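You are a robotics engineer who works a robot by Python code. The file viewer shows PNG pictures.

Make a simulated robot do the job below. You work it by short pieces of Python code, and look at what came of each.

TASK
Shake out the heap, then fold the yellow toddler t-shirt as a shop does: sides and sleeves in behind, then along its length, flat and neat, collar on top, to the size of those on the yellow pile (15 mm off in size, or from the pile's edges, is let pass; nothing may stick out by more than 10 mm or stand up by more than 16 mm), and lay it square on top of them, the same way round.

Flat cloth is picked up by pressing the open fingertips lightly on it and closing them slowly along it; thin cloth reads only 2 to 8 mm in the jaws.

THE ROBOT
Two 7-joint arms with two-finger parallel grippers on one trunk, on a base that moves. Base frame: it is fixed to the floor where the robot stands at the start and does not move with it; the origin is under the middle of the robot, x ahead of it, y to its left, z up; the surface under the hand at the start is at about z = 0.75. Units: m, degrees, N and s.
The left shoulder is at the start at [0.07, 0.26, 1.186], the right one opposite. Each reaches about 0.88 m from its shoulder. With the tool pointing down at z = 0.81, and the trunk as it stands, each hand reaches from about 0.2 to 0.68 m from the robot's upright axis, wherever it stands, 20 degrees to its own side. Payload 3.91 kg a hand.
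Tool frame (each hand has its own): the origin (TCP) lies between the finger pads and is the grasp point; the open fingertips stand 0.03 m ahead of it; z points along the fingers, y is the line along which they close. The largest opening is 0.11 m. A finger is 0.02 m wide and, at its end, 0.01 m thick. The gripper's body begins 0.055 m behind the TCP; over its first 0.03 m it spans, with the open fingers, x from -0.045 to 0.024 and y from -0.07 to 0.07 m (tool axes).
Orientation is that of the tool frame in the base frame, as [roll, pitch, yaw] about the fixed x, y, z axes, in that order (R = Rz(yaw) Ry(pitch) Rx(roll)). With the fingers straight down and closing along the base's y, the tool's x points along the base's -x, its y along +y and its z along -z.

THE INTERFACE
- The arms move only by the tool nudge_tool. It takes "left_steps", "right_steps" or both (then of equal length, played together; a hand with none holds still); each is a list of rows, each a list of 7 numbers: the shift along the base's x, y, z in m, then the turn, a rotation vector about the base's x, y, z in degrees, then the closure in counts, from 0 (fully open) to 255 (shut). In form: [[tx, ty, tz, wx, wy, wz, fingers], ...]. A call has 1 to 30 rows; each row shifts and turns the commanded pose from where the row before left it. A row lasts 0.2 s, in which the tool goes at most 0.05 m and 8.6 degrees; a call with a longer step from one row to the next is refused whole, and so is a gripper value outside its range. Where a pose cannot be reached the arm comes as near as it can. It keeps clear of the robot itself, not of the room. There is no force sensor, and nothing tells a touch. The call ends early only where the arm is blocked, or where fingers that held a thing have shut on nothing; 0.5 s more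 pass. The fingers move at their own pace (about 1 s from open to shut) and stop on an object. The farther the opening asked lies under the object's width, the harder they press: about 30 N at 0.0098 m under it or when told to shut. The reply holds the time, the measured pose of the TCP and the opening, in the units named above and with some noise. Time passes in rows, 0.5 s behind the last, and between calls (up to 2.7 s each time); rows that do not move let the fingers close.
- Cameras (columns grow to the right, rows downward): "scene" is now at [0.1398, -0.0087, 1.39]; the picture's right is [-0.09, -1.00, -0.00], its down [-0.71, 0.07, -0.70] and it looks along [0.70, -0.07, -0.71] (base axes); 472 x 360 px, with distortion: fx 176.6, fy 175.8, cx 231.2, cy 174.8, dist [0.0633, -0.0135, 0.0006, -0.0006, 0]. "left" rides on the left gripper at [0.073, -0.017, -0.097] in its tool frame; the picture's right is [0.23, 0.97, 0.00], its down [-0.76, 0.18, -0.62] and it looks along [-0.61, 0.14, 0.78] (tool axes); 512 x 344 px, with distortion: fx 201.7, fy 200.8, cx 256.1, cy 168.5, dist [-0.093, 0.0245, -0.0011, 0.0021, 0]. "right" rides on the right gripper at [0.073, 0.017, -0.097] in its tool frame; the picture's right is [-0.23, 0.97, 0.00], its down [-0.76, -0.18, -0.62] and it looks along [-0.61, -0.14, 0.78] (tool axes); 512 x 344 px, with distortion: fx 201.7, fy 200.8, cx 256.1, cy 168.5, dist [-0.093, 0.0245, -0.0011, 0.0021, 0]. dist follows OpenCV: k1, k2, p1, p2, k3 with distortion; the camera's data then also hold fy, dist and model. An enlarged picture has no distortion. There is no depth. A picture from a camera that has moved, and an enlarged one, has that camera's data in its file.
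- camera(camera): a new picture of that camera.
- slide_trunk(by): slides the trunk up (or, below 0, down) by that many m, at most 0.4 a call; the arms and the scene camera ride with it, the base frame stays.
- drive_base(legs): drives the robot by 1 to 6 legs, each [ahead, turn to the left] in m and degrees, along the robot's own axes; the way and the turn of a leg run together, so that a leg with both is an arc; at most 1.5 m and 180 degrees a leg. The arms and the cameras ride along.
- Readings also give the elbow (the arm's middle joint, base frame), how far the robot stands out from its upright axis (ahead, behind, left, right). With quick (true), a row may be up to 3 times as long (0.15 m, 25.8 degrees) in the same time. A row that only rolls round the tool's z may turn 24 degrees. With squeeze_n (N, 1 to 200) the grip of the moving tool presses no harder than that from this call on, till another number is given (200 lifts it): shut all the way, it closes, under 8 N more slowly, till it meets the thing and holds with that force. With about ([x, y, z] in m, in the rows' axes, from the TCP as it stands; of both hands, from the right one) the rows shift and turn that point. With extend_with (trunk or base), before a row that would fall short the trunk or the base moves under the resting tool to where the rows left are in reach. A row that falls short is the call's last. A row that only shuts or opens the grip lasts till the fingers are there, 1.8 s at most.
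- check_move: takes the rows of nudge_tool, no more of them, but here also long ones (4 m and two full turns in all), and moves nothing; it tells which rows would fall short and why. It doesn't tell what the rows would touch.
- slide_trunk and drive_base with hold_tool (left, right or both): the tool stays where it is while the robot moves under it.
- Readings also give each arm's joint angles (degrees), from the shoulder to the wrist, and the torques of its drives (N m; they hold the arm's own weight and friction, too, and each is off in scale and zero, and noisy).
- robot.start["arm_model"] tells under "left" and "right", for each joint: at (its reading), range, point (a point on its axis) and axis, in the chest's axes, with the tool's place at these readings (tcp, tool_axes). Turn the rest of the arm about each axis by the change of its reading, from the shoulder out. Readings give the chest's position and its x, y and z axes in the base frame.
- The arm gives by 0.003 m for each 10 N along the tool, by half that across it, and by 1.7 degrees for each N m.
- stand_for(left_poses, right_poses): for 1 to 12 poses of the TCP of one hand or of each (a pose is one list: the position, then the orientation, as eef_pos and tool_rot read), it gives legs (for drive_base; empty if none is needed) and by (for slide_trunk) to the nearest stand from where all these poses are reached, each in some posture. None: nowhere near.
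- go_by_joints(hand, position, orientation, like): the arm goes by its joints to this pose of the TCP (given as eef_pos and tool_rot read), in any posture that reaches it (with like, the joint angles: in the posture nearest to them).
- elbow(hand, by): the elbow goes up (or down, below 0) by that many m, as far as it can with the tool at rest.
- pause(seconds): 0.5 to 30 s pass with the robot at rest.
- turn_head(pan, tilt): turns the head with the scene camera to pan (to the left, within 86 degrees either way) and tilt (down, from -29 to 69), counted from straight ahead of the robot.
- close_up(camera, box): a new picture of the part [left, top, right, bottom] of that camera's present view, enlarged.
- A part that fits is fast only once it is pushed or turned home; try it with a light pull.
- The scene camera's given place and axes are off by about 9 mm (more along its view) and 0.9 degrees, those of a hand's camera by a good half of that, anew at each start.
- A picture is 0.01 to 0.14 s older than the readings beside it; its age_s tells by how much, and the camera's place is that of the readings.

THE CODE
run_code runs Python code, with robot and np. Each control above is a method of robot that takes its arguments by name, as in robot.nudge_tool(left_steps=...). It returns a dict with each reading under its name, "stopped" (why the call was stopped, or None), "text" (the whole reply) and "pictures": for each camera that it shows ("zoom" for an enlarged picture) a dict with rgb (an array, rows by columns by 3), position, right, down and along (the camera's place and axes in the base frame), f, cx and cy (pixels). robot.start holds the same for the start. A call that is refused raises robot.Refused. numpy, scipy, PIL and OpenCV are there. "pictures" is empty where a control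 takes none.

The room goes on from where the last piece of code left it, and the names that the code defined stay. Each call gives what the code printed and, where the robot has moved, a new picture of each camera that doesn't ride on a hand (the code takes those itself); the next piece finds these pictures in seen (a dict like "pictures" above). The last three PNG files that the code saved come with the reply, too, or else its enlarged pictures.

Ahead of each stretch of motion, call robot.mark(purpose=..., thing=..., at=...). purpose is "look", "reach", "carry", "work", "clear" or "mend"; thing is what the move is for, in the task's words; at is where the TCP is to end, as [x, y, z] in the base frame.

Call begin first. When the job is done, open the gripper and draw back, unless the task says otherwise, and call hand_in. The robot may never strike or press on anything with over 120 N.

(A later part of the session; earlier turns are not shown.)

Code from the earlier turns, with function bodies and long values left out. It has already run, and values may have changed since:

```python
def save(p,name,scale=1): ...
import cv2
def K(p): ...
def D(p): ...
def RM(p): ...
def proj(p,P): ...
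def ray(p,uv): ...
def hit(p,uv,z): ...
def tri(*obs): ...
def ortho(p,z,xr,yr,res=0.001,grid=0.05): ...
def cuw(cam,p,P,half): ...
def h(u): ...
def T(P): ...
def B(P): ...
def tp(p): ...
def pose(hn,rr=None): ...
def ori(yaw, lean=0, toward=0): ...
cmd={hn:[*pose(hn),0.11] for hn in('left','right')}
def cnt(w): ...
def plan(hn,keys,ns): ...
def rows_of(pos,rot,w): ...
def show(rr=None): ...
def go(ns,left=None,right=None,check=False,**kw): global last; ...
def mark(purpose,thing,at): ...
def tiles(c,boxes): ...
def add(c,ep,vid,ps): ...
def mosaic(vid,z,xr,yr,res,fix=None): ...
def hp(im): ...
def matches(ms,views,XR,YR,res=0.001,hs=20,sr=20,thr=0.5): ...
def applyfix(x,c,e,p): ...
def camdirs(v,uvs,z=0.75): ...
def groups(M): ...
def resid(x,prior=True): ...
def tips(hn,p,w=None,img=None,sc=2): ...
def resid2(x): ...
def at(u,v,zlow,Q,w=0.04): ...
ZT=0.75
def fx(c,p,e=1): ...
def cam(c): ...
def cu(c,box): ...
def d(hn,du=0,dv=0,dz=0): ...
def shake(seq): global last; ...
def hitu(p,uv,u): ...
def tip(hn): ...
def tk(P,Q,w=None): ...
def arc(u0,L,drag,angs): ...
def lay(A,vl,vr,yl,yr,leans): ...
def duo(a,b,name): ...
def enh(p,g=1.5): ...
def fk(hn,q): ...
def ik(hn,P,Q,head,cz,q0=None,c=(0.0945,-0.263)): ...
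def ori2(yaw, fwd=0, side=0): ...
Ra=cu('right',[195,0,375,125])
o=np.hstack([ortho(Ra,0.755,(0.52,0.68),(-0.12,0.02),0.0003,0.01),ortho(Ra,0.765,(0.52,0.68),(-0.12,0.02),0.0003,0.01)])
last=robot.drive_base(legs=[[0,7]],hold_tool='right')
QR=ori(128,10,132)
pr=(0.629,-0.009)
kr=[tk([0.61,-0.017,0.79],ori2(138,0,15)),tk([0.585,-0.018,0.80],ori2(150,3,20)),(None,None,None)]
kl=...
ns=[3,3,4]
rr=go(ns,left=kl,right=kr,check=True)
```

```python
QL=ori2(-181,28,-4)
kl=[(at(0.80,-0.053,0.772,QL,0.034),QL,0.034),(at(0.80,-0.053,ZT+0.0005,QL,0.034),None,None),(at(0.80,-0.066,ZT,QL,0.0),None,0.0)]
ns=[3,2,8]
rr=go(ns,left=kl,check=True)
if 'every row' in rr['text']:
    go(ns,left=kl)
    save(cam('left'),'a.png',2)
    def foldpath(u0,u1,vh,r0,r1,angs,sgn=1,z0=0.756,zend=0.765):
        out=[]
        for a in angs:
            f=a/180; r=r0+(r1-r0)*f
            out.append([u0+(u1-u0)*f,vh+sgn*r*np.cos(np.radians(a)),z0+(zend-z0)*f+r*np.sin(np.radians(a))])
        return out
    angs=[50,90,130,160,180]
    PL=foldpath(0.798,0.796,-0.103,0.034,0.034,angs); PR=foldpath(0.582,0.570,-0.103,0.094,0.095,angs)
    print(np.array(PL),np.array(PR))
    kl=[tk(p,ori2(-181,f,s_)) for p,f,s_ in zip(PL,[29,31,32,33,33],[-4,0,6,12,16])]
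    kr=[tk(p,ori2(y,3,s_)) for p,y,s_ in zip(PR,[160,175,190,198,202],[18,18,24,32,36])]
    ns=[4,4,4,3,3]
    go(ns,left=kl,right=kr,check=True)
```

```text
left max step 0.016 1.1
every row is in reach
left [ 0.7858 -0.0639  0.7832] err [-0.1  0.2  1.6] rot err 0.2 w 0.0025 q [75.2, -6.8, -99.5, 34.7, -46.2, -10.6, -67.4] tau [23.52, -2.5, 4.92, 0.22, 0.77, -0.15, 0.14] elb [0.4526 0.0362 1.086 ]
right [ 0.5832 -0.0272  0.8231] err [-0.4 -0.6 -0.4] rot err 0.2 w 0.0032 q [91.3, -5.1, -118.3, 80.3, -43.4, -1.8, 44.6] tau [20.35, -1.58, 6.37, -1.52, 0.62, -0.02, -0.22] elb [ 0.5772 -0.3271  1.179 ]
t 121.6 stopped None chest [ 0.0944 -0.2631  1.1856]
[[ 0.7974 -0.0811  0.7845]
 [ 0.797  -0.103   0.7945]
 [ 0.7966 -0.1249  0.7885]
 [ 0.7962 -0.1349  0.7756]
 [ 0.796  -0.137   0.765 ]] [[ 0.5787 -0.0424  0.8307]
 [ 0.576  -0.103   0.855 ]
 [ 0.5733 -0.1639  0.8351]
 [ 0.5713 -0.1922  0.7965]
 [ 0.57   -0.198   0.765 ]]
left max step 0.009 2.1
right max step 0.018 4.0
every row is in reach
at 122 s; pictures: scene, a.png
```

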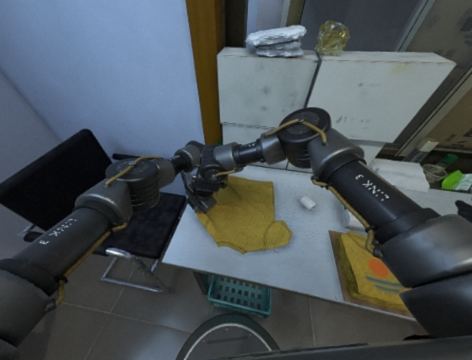

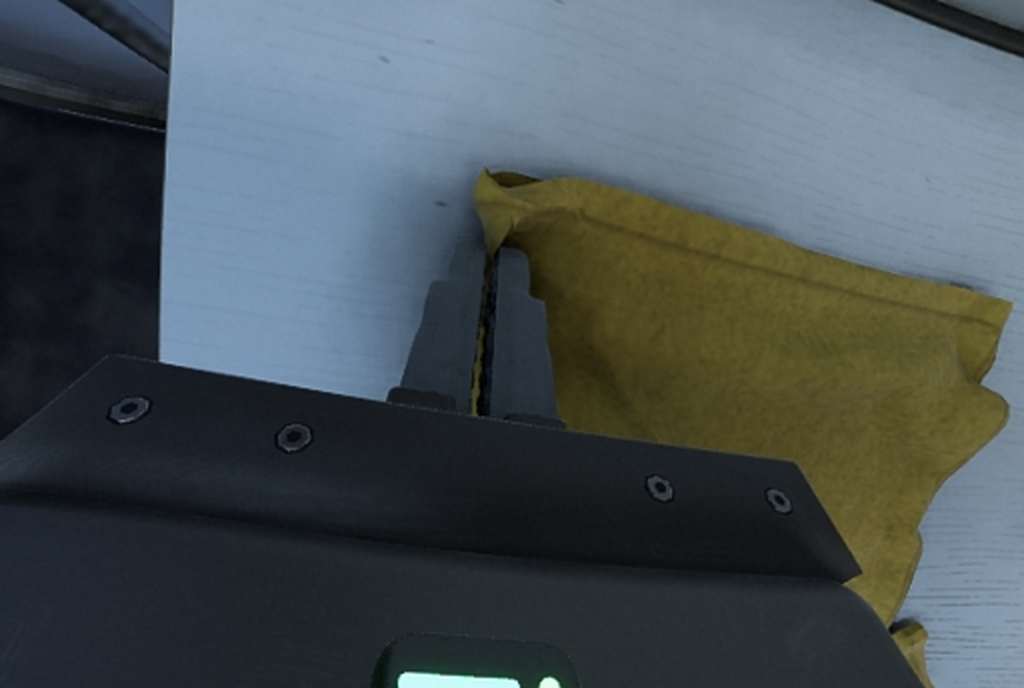

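```python
mark('work','yellow toddler t-shirt (fold the left side and sleeve in)',kr[-1][0])
go(ns[:4],left=kl[:4],right=kr[:4])
S=cam('scene'); Z=cuw('scene',S,[0.63,-0.2,0.76],85); save(ortho(Z,0.755,(0.42,0.88),(-0.48,0.04),0.0006,0.02),'a.png')
L=cam('left');save(L,'b.png',2);R=cam('right');save(R,'c.png',2)
```

```text
left [ 0.7827 -0.1394  0.7968] err [ 0.1 -0.   0.7] rot err 0.3 w 0.0025 q [74.6, -22.1, -105.1, 25.5, -49.6, -24.5, -66.2] tau [22.66, -4.39, 3.34, -0.87, 1.04, -0.39, 0.1] elb [ 0.4475 -0.064   1.09  ]
right [ 0.5697 -0.2059  0.8168] err [-0.3 -0.5 -0.8] rot err 0.2 w 0.0032 q [89.1, 28.0, -123.7, 114.0, -25.4, -19.3, -18.0] tau [17.51, -0.88, 6.42, 1.32, 1.17, 0.03, -0.13] elb [ 0.6115 -0.5425  1.166 ]
t 125.2 stopped None chest [ 0.0947 -0.2629  1.1878]
at 125 s; pictures: scene, a.png, b.png, c.png
```

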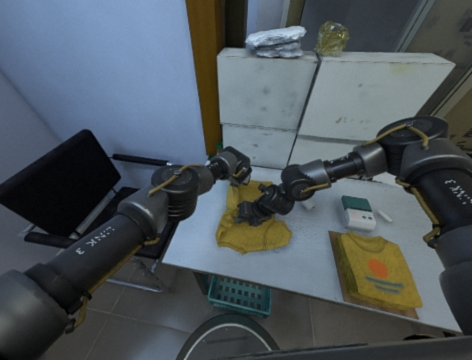

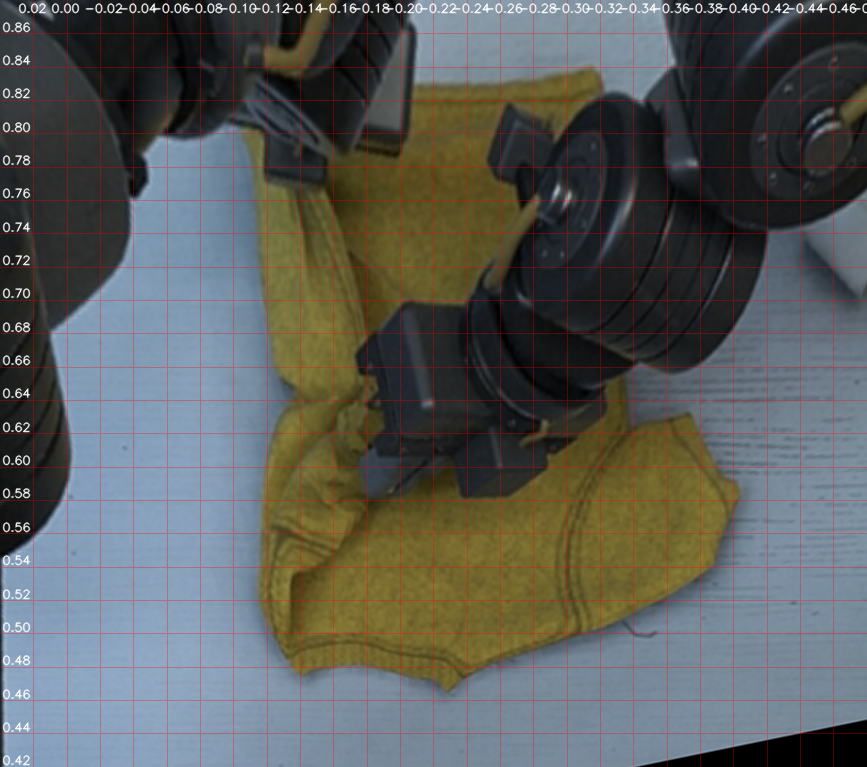

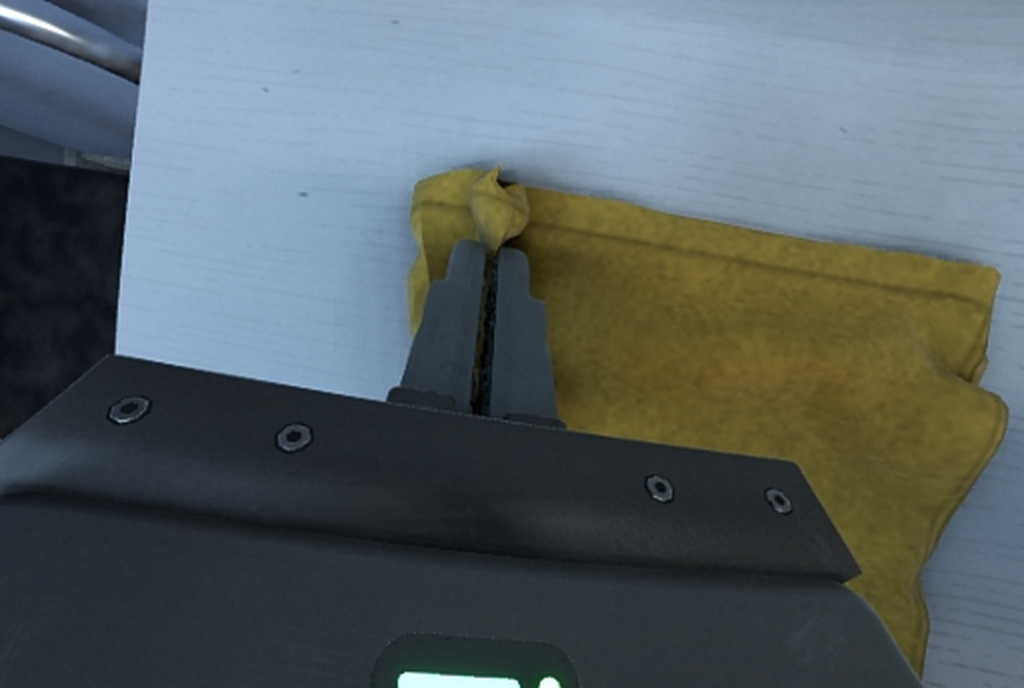

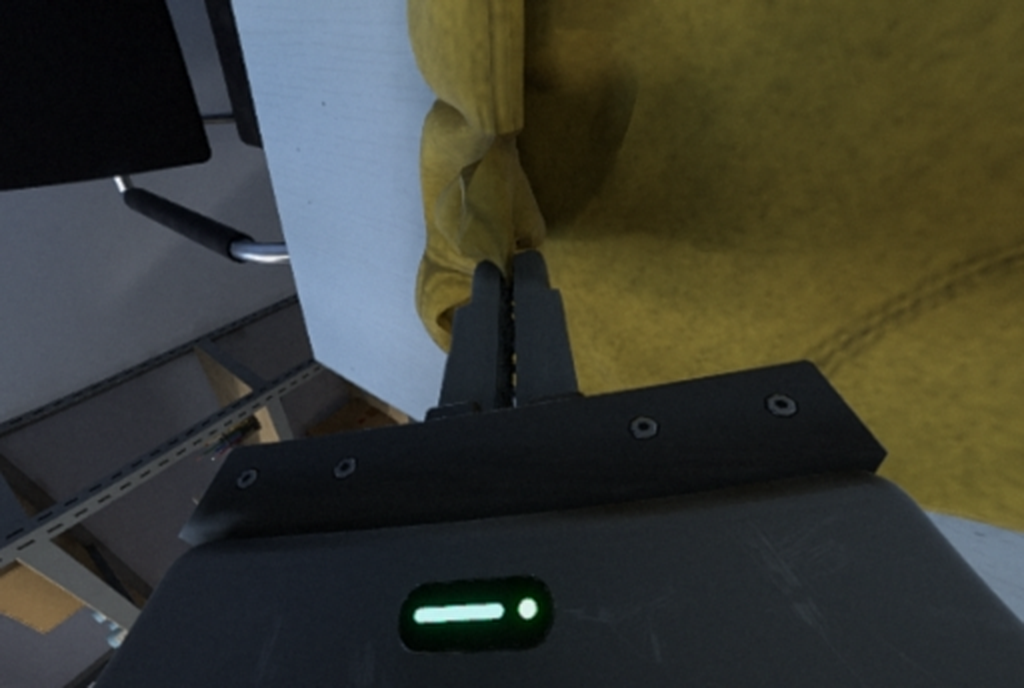

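```python
Za=cuw('scene',S,[0.58,-0.15,0.77],40);Ra=cu('right',[185,20,315,180])
save(enh(Za,1.3),'a.png',2);save(enh(Ra),'b.png',2)
```

```text
at 125 s; pictures: a.png, b.png
```

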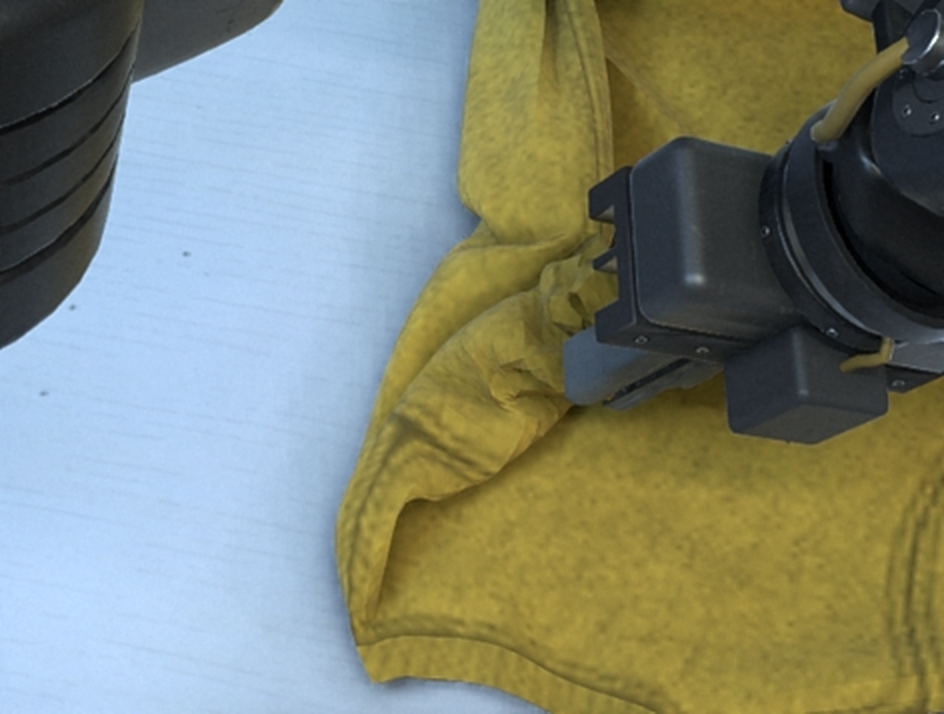

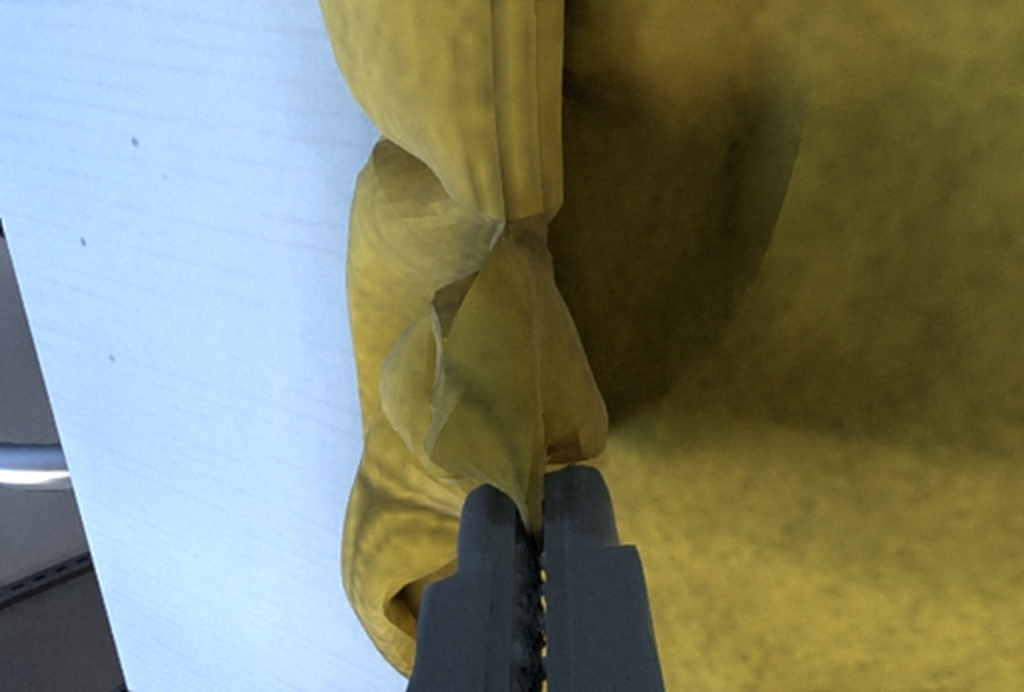

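```python
QL=ori2(-181,33,14);QR=ori2(198,3,36)
kl=[tk([0.797,-0.134,0.765],QL),tk([0.797,-0.135,0.767],QL,0.026),tk([0.795,-0.135,0.80],ori2(-181,33,8),0.03),tk([0.79,-0.11,0.87],ori2(-181,32,0),0.035)]
kr=[tk([0.574,-0.176,0.768],QR),tk([0.574,-0.182,0.772],QR,0.026),tk([0.572,-0.205,0.805],ori2(195,3,30),0.03),tk([0.57,-0.23,0.88],ori2(185,3,15),0.035)]
ns=[4,4,3,4]
rr=go(ns,left=kl,right=kr,check=True)
if 'every row' in rr['text']:
    go(ns[:1],left=kl[:1],right=kr[:1])
    mark('clear','yellow toddler t-shirt (left side)',kr[-1][0])
    go(ns[1:],left=kl[1:],right=kr[1:])
    S=cam('scene'); Z=cuw('scene',S,[0.63,-0.2,0.76],85); save(ortho(Z,0.755,(0.42,0.88),(-0.48,0.04),0.0006,0.02),'a.png')
    L=cam('left');save(L,'b.png',2);R=cam('right');save(R,'c.png',2)
```

```text
left max step 0.023 2.3
right max step 0.025 5.1
every row is in reach
left [ 0.783  -0.1394  0.7857] err [-0.4 -0.3  0.4] rot err 0.3 w 0.0025 q [71.6, -23.1, -97.8, 20.8, -47.0, -30.6, -76.1] tau [21.68, -3.72, 2.9, 0.79, 0.92, -0.28, 0.01] elb [ 0.4423 -0.0724  1.075 ]
right [ 0.5725 -0.1919  0.7882] err [-0.2 -1.2  0. ] rot err 0.4 w 0.0032 q [83.4, 28.1, -123.2, 109.8, -18.6, -19.7, -24.6] tau [17.24, -1.12, 6.46, 1.01, 1.31, 0.19, -0.13] elb [ 0.6082 -0.544   1.129 ]
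t 126.7 stopped None chest [ 0.0946 -0.2634  1.1855]
left [ 0.7768 -0.1101  0.8912] err [ 0.  -0.1 -0. ] rot err 0.3 w 0.034 q [77.6, -5.2, -76.8, 51.0, -62.8, -35.9, -66.7] tau [26.01, -2.51, 6.02, 1.94, 1.12, -0.19, 0.01] elb [0.4573 0.0487 1.114 ]
right [ 0.5684 -0.2375  0.9035] err [-0.3 -1.1 -0.6] rot err 0.3 w 0.034 q [107.2, 21.6, -122.5, 120.8, -47.0, -7.4, 16.4] tau [17.22, -2.68, 5.63, -1.34, 0.42, 0.06, -0.14] elb [ 0.6046 -0.5022  1.278 ]
t 129.5 stopped None chest [ 0.0949 -0.2631  1.1873]
at 129 s; pictures: scene, a.png, b.png, c.png
```

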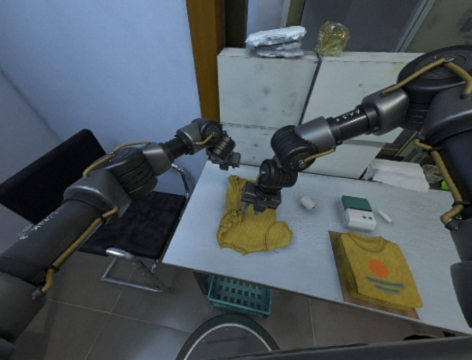

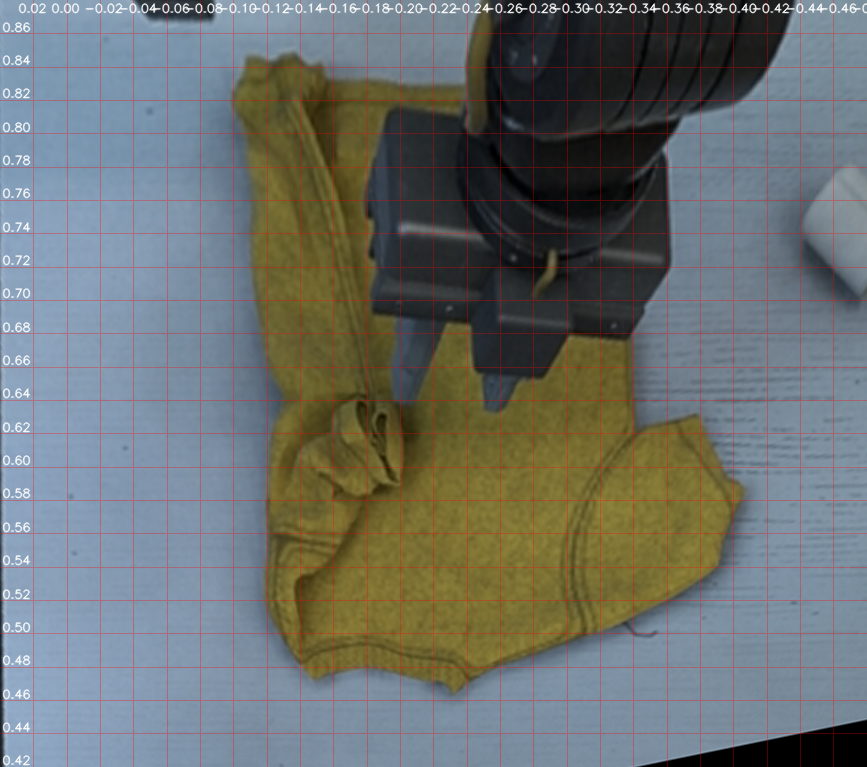

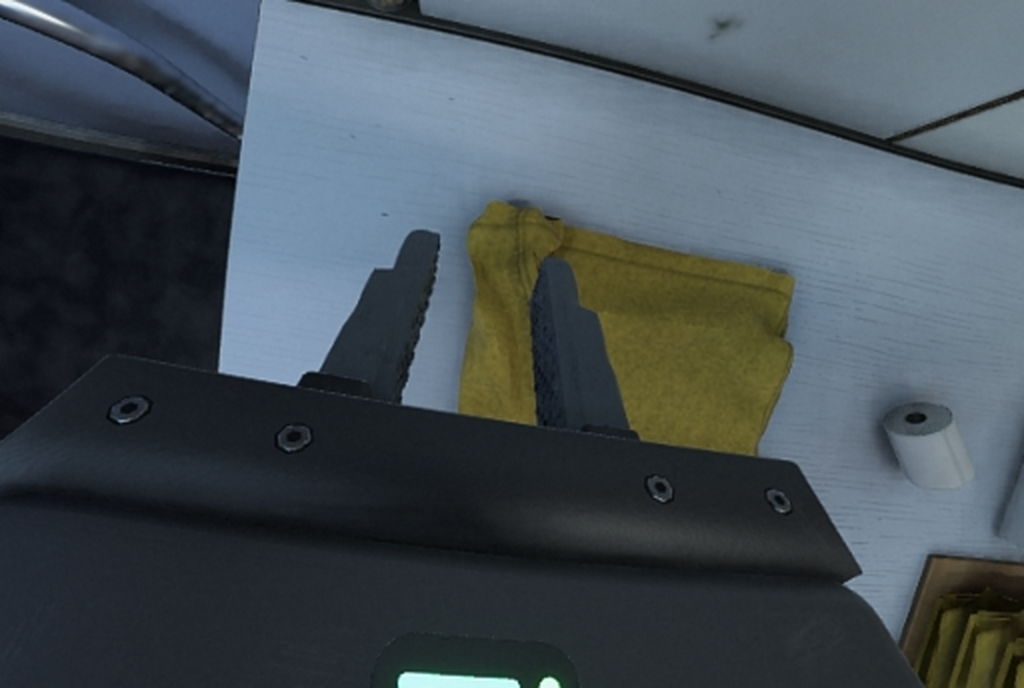

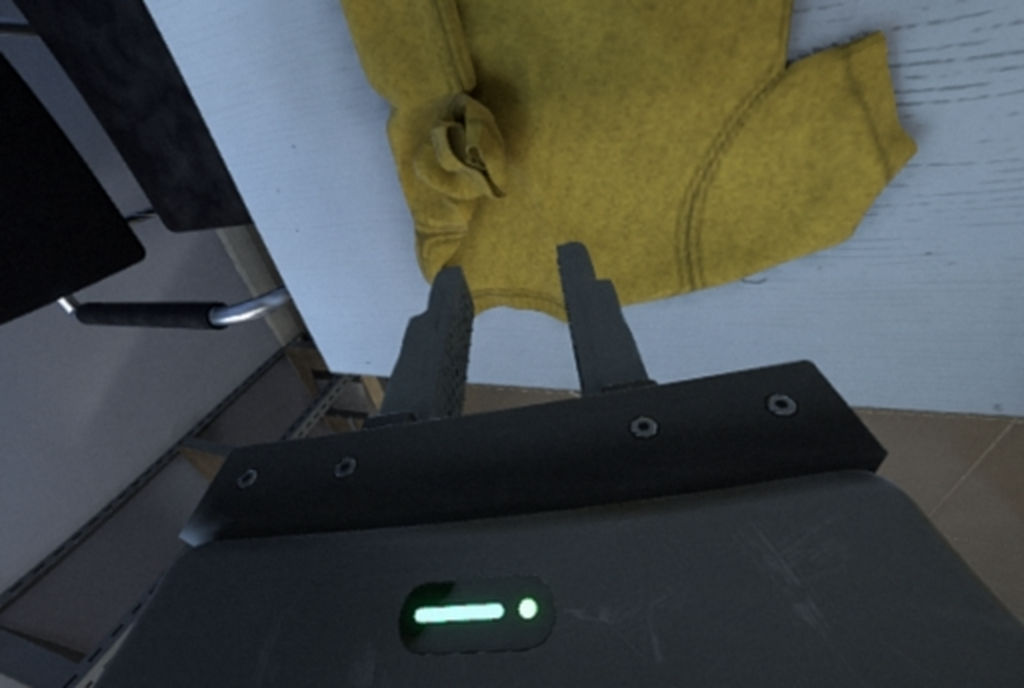

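```python
Za=cuw('scene',S,[0.58,-0.15,0.77],40);Ra=cu('right',[180,35,280,140]);La=cu('left',[220,85,310,150])
save(enh(Za,1.3),'a.png',2);save(enh(Ra),'b.png',2);save(enh(La),'c.png',2)
```

```text
at 129 s; pictures: a.png, b.png, c.png
```

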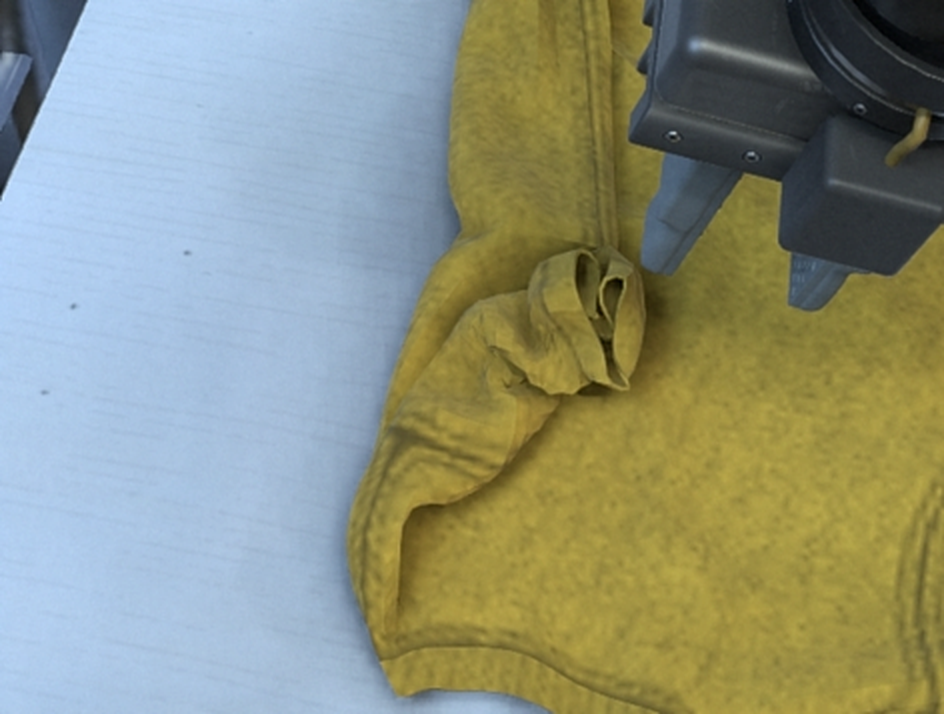

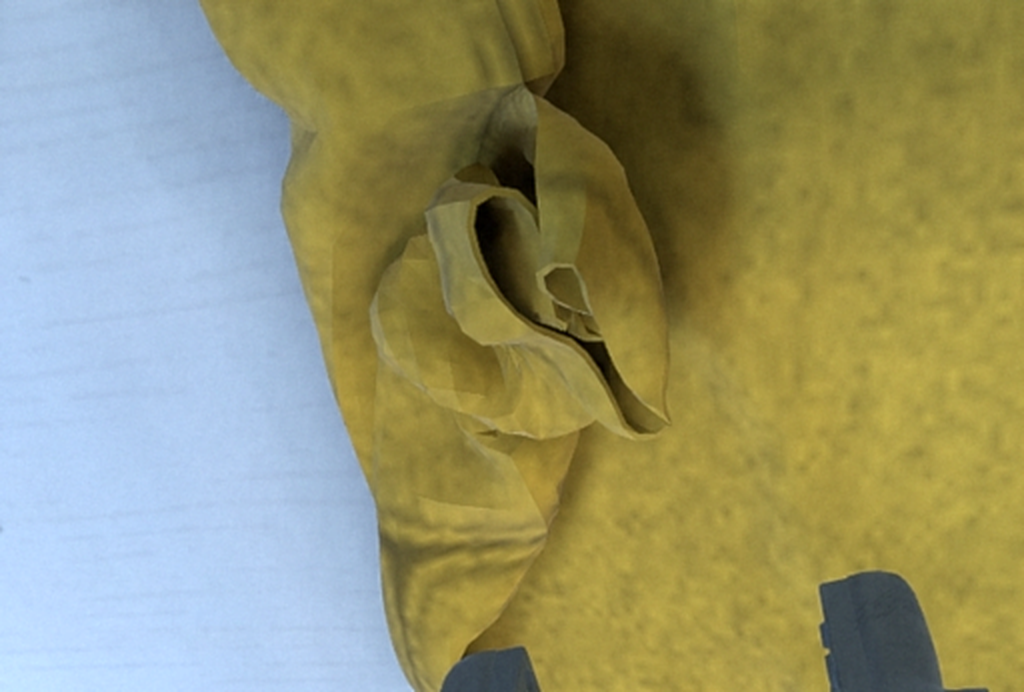

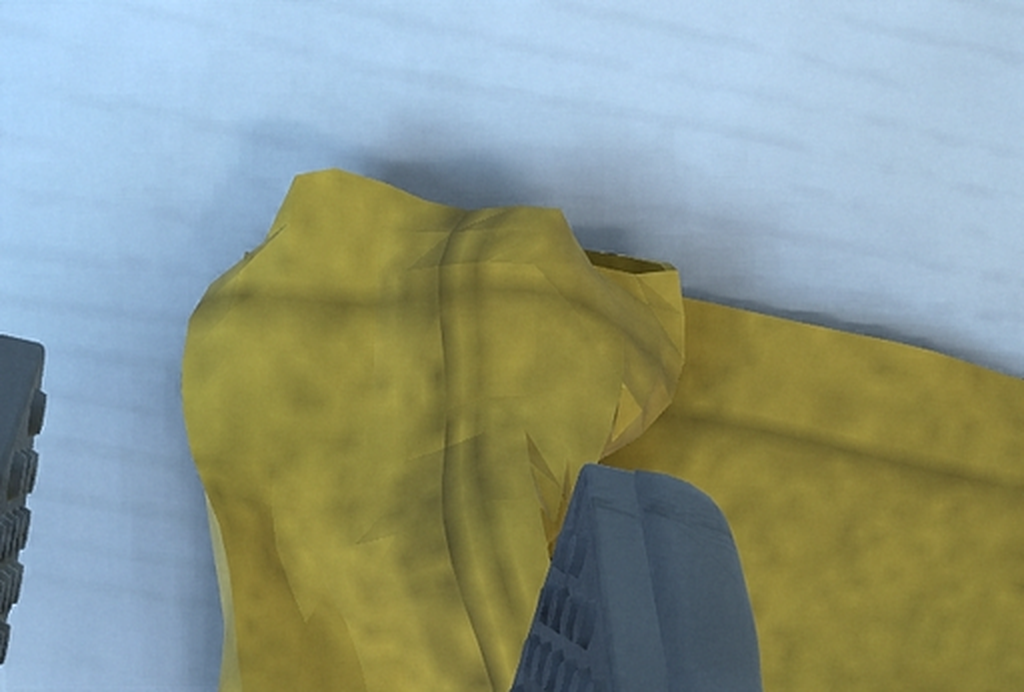

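```python
def loc(p,sc=2,gain=2.5):
    f=p['rgb'].astype(np.float32); g=f.mean(2); m=cv2.GaussianBlur(g,(0,0),25)
    o=np.clip(150+(cv2.GaussianBlur(g,(0,0),0.7)/m-1)*150*gain,0,255).astype(np.uint8)
    return cv2.cvtColor(cv2.resize(o,None,fx=sc,fy=sc,interpolation=cv2.INTER_CUBIC),cv2.COLOR_GRAY2RGB)
Rb=cu('right',[195,42,262,112]);Zb=cu('scene',[210,200,262,250]);Rc=cu('right',[185,85,265,150])
save(loc(Rb,2,1.6),'a.png');save(loc(Zb,2,1.6),'b.png');save(loc(Rc,2,1.6),'c.png')
```

```text
at 129 s; pictures: a.png, b.png, c.png
```

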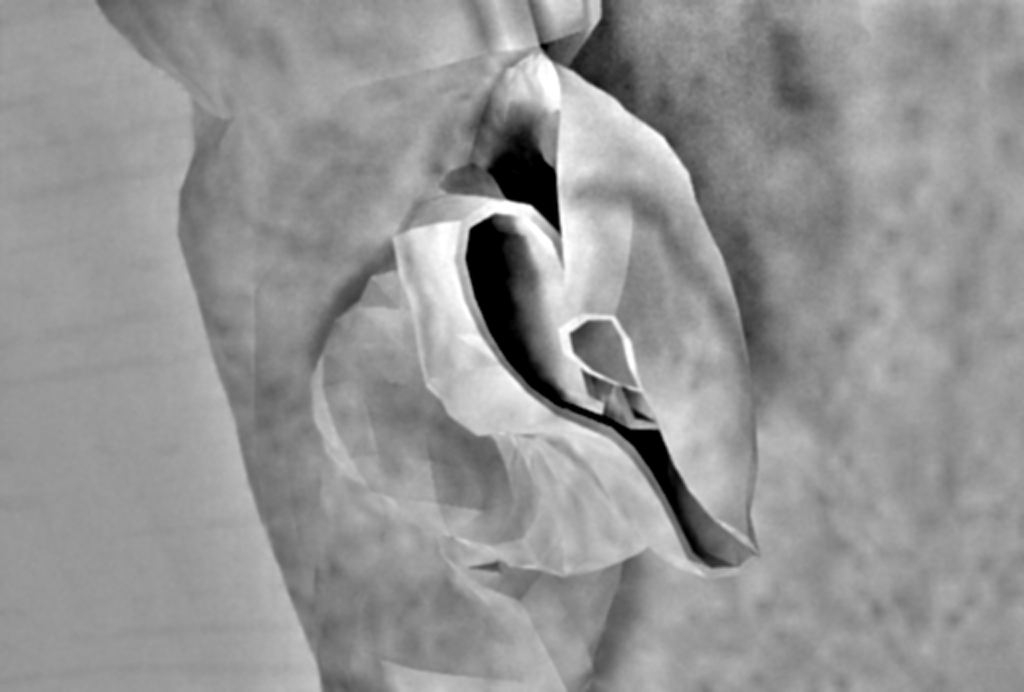

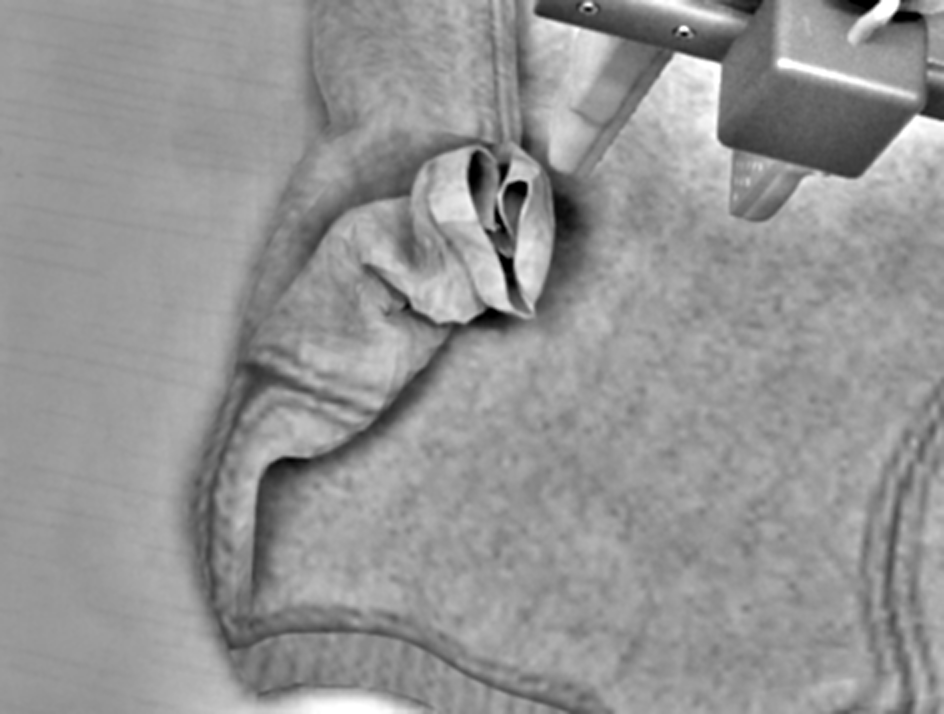

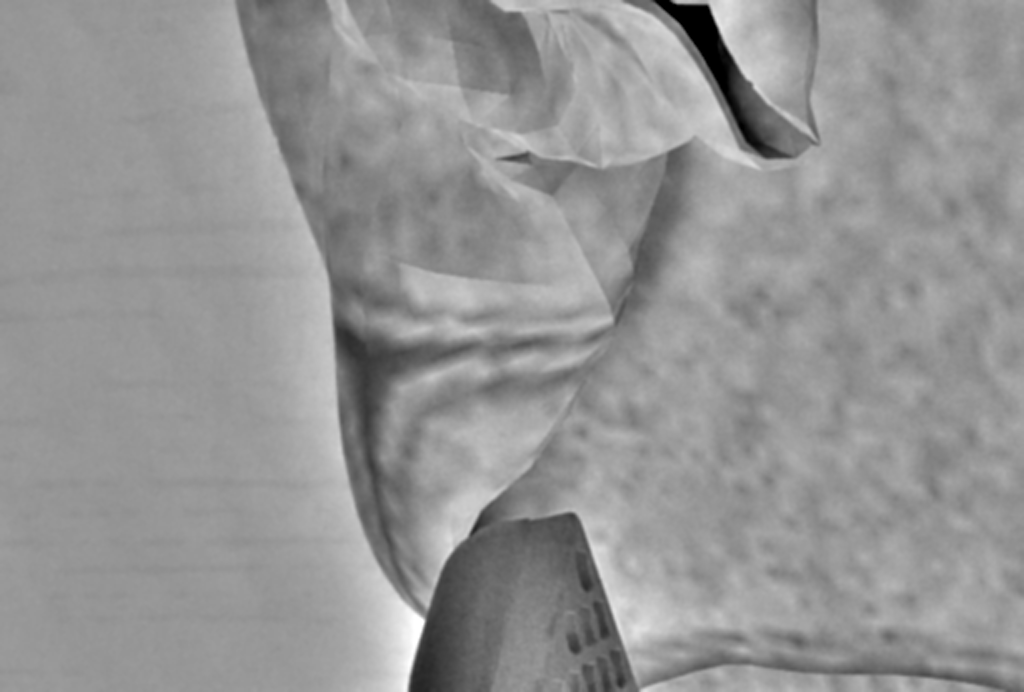

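```python
pts={'C1':((Rb,(757,553)),(Zb,(533,317))),'C2':((Rb,(500,203)),(Zb,(480,146))),'U':((Rb,(612,317)),(Zb,(527,181))),'wallL':((Rb,(465,260)),(Zb,(469,175))),'mid':((Rb,(570,410)),(Zb,(491,240))),
'armpit':((Rb,(541,48)),(Zb,(511,143))),'J':((Rc,(350,345)),(Zb,(243,368))),'rollR':((Rc,(615,322)),(Zb,(385,410))),'B':((Rb,(335,320)),(Zb,(352,210))),'kink':((Rb,(500,568)),(Zb,(405,305))),'low':((Rb,(565,574)),(Zb,(445,322))),'foldkink':((Rb,(228,118)),(Zb,(328,128)))}
for k,v in pts.items(): print(k,*tri(*[(p,h(uv)) for p,uv in v]))
save(np.hstack([ortho(Ra,0.795,(0.52,0.66),(-0.22,-0.10),0.00025,0.01),ortho(Zb,0.795,(0.52,0.66),(-0.22,-0.10),0.00025,0.01)]),'a.png')
```

```text
C1 [ 0.5751 -0.2018  0.7805] [0. 0.]
C2 [ 0.6183 -0.18    0.7901] [0.0011 0.0011]
U [ 0.6063 -0.1944  0.7967] [0.0002 0.0002]
wallL [ 0.6117 -0.176   0.7876] [0.0017 0.0017]
mid [ 0.5941 -0.185   0.7856] [0.0022 0.0022]
armpit [ 0.6306 -0.1854  0.7773] [0.0012 0.0012]
J [ 0.5499 -0.1278  0.7692] [0.001 0.001]
rollR [ 0.5491 -0.1659  0.7641] [0.0006 0.0006]
B [ 0.6049 -0.1452  0.768 ] [0.0001 0.0001]
kink [ 0.5741 -0.1659  0.7771] [0.0011 0.0011]
low [ 0.5722 -0.1762  0.7767] [0.0025 0.0025]
foldkink [ 0.6297 -0.1341  0.766 ] [0.0023 0.0023]
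at 129 s; pictures: a.png
```

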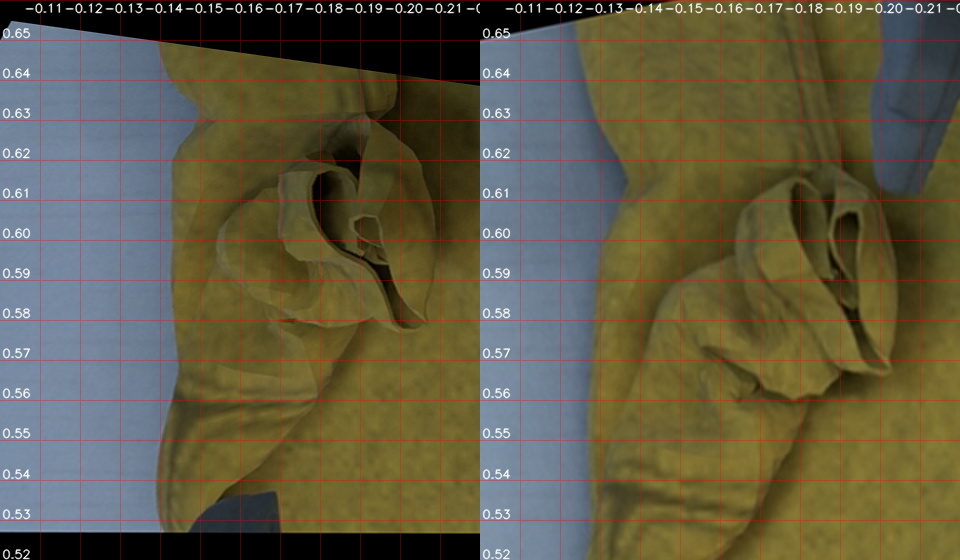

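```python
QL=ori2(-90,0,-8); QR=ori2(90,0,35)
pl=(0.606,-0.1755)
kl=[tk([0.70,-0.11,0.87],ori2(-135,16,-4),0.04),(at(*pl,0.82,QL),QL,0.044),(at(*pl,0.774,QL),None,None)]
kr=[tk([0.575,-0.27,0.87],ori2(138,2,25),0.07),tk([0.58,-0.27,0.82],QR,0.09),(None,None,None)]
ns=[7,7,4]
rr=go(ns,left=kl,right=kr,check=True)
if 'every row' in rr['text']:
    mark('mend','yellow toddler t-shirt (crumpled left sleeve)',kl[-1][0])
    go(ns,left=kl,right=kr)
    La=cu('left',[150,70,340,200]);R=cam('right');save(enh(La),'a.png',2);save(R,'b.png',2)
```

```text
left max step 0.020 8.4
right max step 0.010 8.2
every row is in reach
left [ 0.606  -0.1711  0.8049] err [-0.   0.3 -0.2] rot err 0.1 w 0.0437 q [82.4, -6.5, -103.5, 67.9, -68.6, 1.9, 58.5] tau [21.7, -2.94, 6.81, -0.31, 0.4, 0.12, 0.0] elb [0.4613 0.0411 1.129 ]
right [ 0.5797 -0.2847  0.84  ] err [-0.3 -0.4 -0.5] rot err 0.3 w 0.0899 q [88.7, 44.7, -118.9, 119.3, -28.3, -11.3, 79.6] tau [15.95, -1.6, 6.26, 0.99, 1.15, 0.23, -0.19] elb [ 0.5826 -0.6466  1.164 ]
t 133.5 stopped None chest [ 0.0949 -0.2632  1.1854]
at 134 s; pictures: scene, a.png, b.png
```

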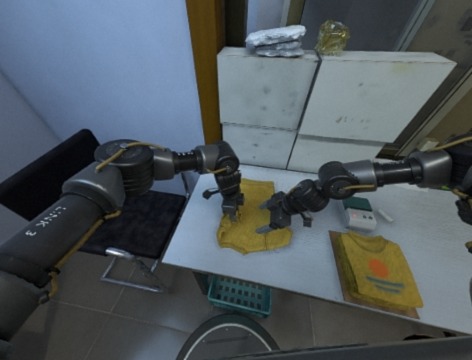

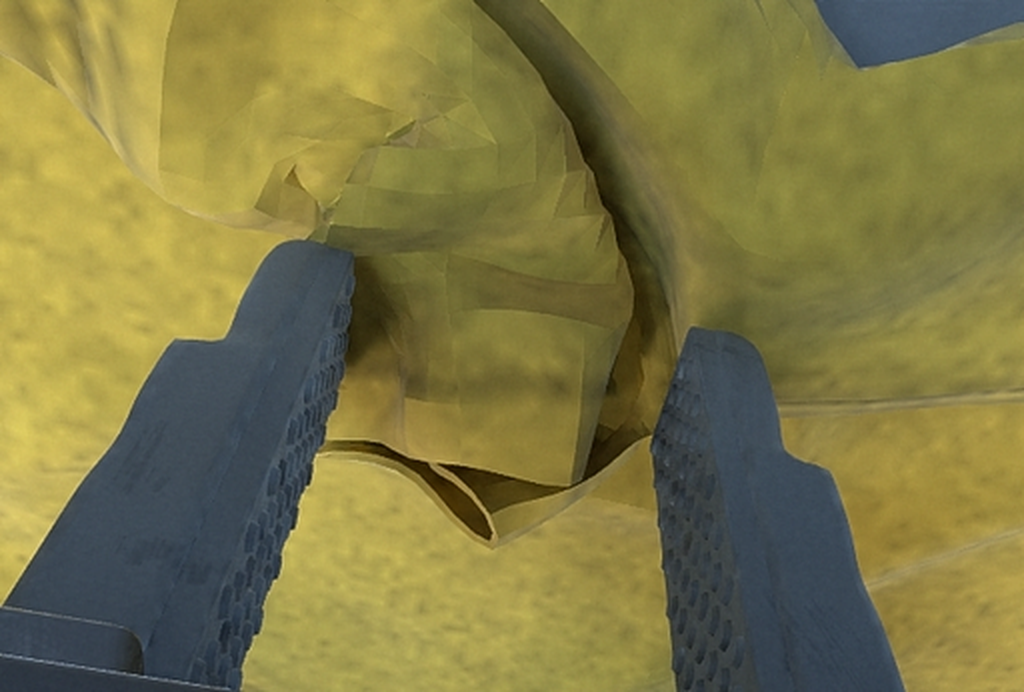

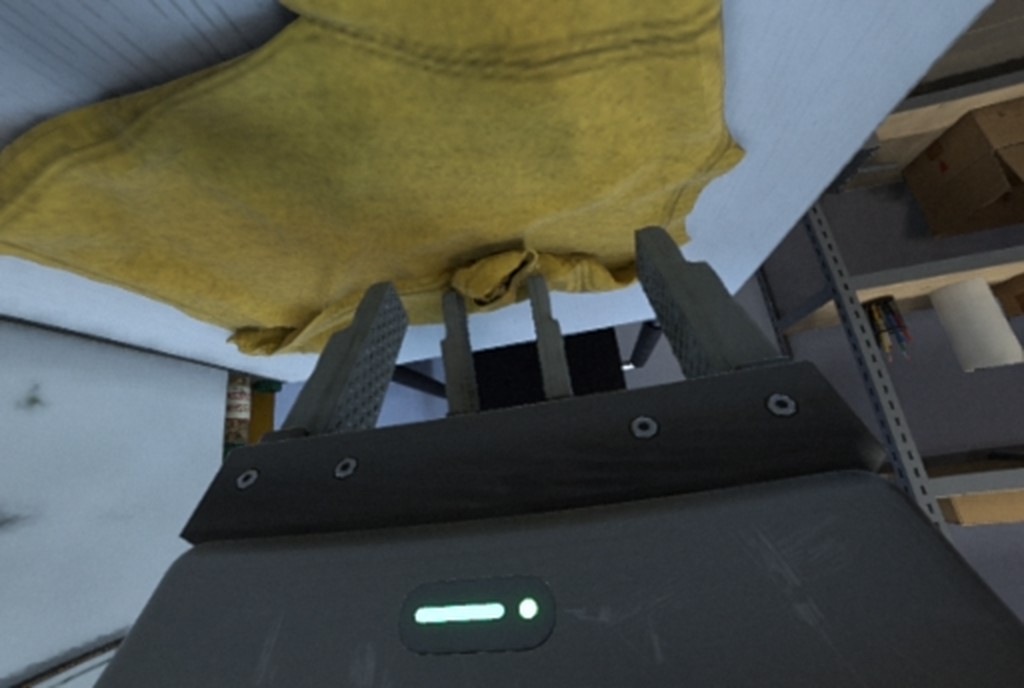

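```python
kl=[(d('left',0.001,0.002,-0.001),None,0.0)]
go([8],left=kl)
La=cu('left',[150,70,340,200]);save(enh(La),'a.png',2)
if last['left_gripper_width']>0.0012:
    kl=[tk([0.603,-0.165,0.80],ori2(-70,0,-8)),tk([0.595,-0.145,0.825],ori2(-35,0,-10))]
    go([4,5],left=kl)
    S=cam('scene');Za=cuw('scene',S,[0.58,-0.15,0.78],45);save(enh(Za,1.3),'b.png',2);Ra=cu('right',[160,90,360,215]);save(enh(Ra),'c.png',2)
```

```text
left [ 0.6069 -0.1699  0.8042] err [-0.1 -0.5  0.1] rot err 0.2 w 0.0035 q [82.4, -6.6, -103.6, 67.3, -68.7, 2.2, 58.1] tau [22.52, -2.73, 6.35, -0.34, 0.47, 0.06, 0.03] elb [0.4613 0.0411 1.129 ]
right [ 0.5797 -0.2848  0.84  ] err [-0.3 -0.5 -0.5] rot err 0.3 w 0.0899 q [88.7, 44.7, -118.9, 119.3, -28.3, -11.3, 79.6] tau [15.96, -1.83, 6.72, 0.92, 1.17, 0.24, -0.05] elb [ 0.5826 -0.6466  1.164 ]
t 150.9 stopped None chest [ 0.0947 -0.2633  1.1854]
left [ 0.5947 -0.1411  0.8499] err [-0.3 -0.5  0.3] rot err 0.1 w 0.0035 q [86.4, 0.9, -100.0, 79.1, -70.6, 3.1, 116.8] tau [23.23, -0.57, 7.36, 0.25, 0.37, 0.16, 0.09] elb [0.4567 0.0901 1.157 ]
right [ 0.5801 -0.2849  0.8401] err [ 0.1 -0.5 -0.4] rot err 0.3 w 0.0899 q [88.6, 44.7, -118.9, 119.2, -28.2, -11.2, 79.5] tau [15.71, -2.09, 6.4, 1.08, 1.13, 0.19, -0.06] elb [ 0.5826 -0.6466  1.164 ]
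t 153.2 stopped None chest [ 0.0948 -0.2632  1.1859]
at 153 s; pictures: scene, a.png, b.png, c.png
```

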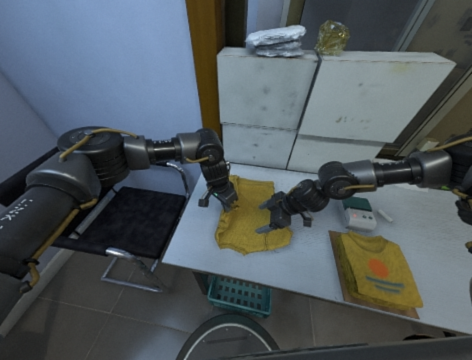

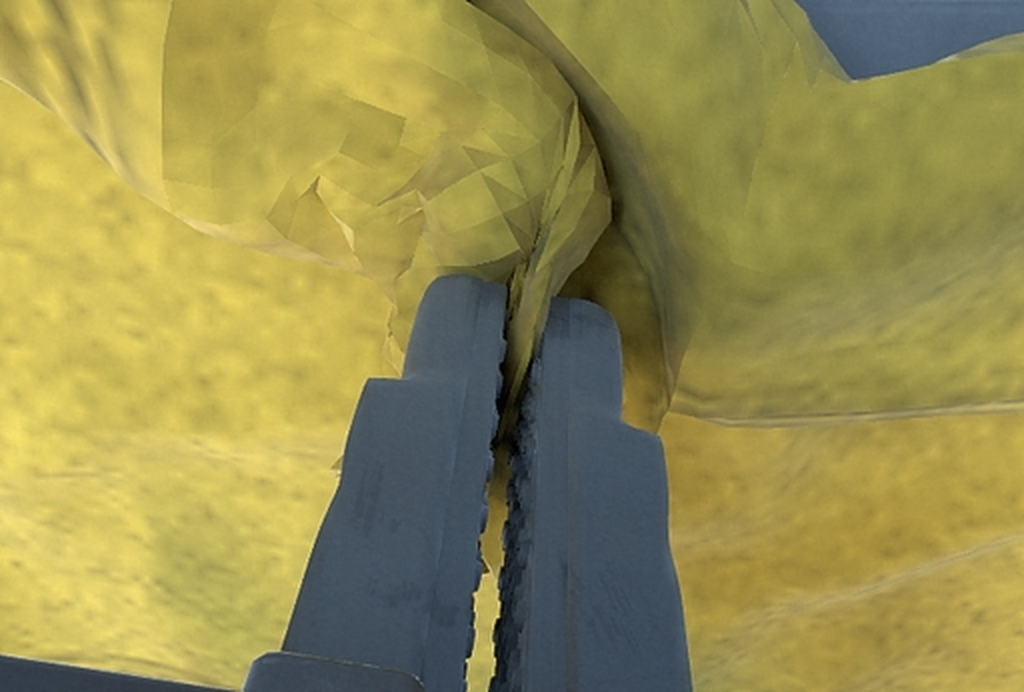

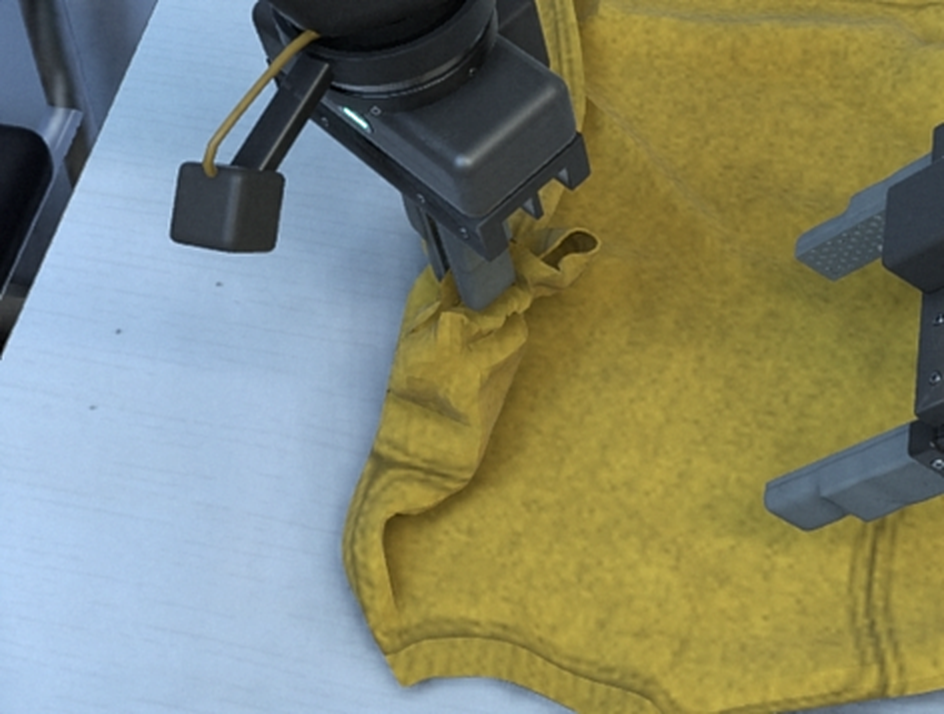

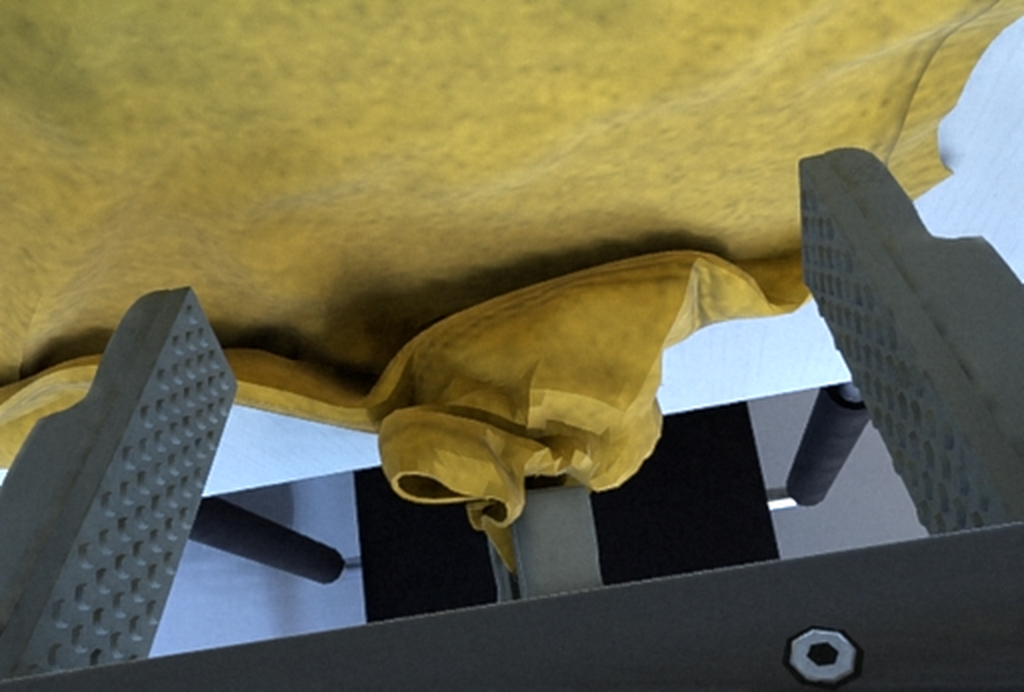

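```python
QR=ori2(90,0,35)
kr=[(at(0.58,-0.20,0.775,QR,0.09),QR,0.09),(at(0.58,-0.19,ZT+0.0012,QR,0.09),None,None),(None,None,None),(None,None,None)]
kl=[tk([0.592,-0.13,0.83],ori2(-25,0,-18)),tk([0.588,-0.11,0.835],ori2(-18,0,-26)),tk([0.58,-0.07,0.83],ori2(-12,0,-38)),tk([0.575,-0.04,0.82],ori2(-10,0,-45))]
ns=[4,3,4,4]
rr=go(ns,left=kl,right=kr,check=True)
if 'every row' in rr['text']:
    go(ns,left=kl,right=kr)
    S=cam('scene');Za=cuw('scene',S,[0.58,-0.11,0.78],45);save(enh(Za,1.3),'b.png',2);Ra=cu('right',[160,90,360,215]);save(enh(Ra),'c.png',2);save(cam('left'),'a.png',2)
```

```text
left max step 0.012 3.7
right max step 0.024 0.0
every row is in reach
left [ 0.5739 -0.023   0.8379] err [-1.1 -0.7  0.2] rot err 0.2 w 0.0032 q [71.1, 29.9, -85.2, 81.9, -57.7, 22.2, 115.2] tau [22.29, 0.71, 7.92, 1.44, 1.06, 0.75, 0.1] elb [0.3532 0.2541 1.076 ]
right [ 0.5798 -0.2074  0.7826] err [-0.2 -0.1  1.1] rot err 0.1 w 0.0899 q [80.5, 31.4, -117.6, 107.4, -24.5, -14.1, 80.0] tau [16.49, -1.35, 5.24, 1.21, 0.74, 0.15, -0.08] elb [ 0.6025 -0.5645  1.115 ]
t 156.9 stopped None chest [ 0.0944 -0.2633  1.1853]
at 157 s; pictures: scene, b.png, c.png, a.png
```

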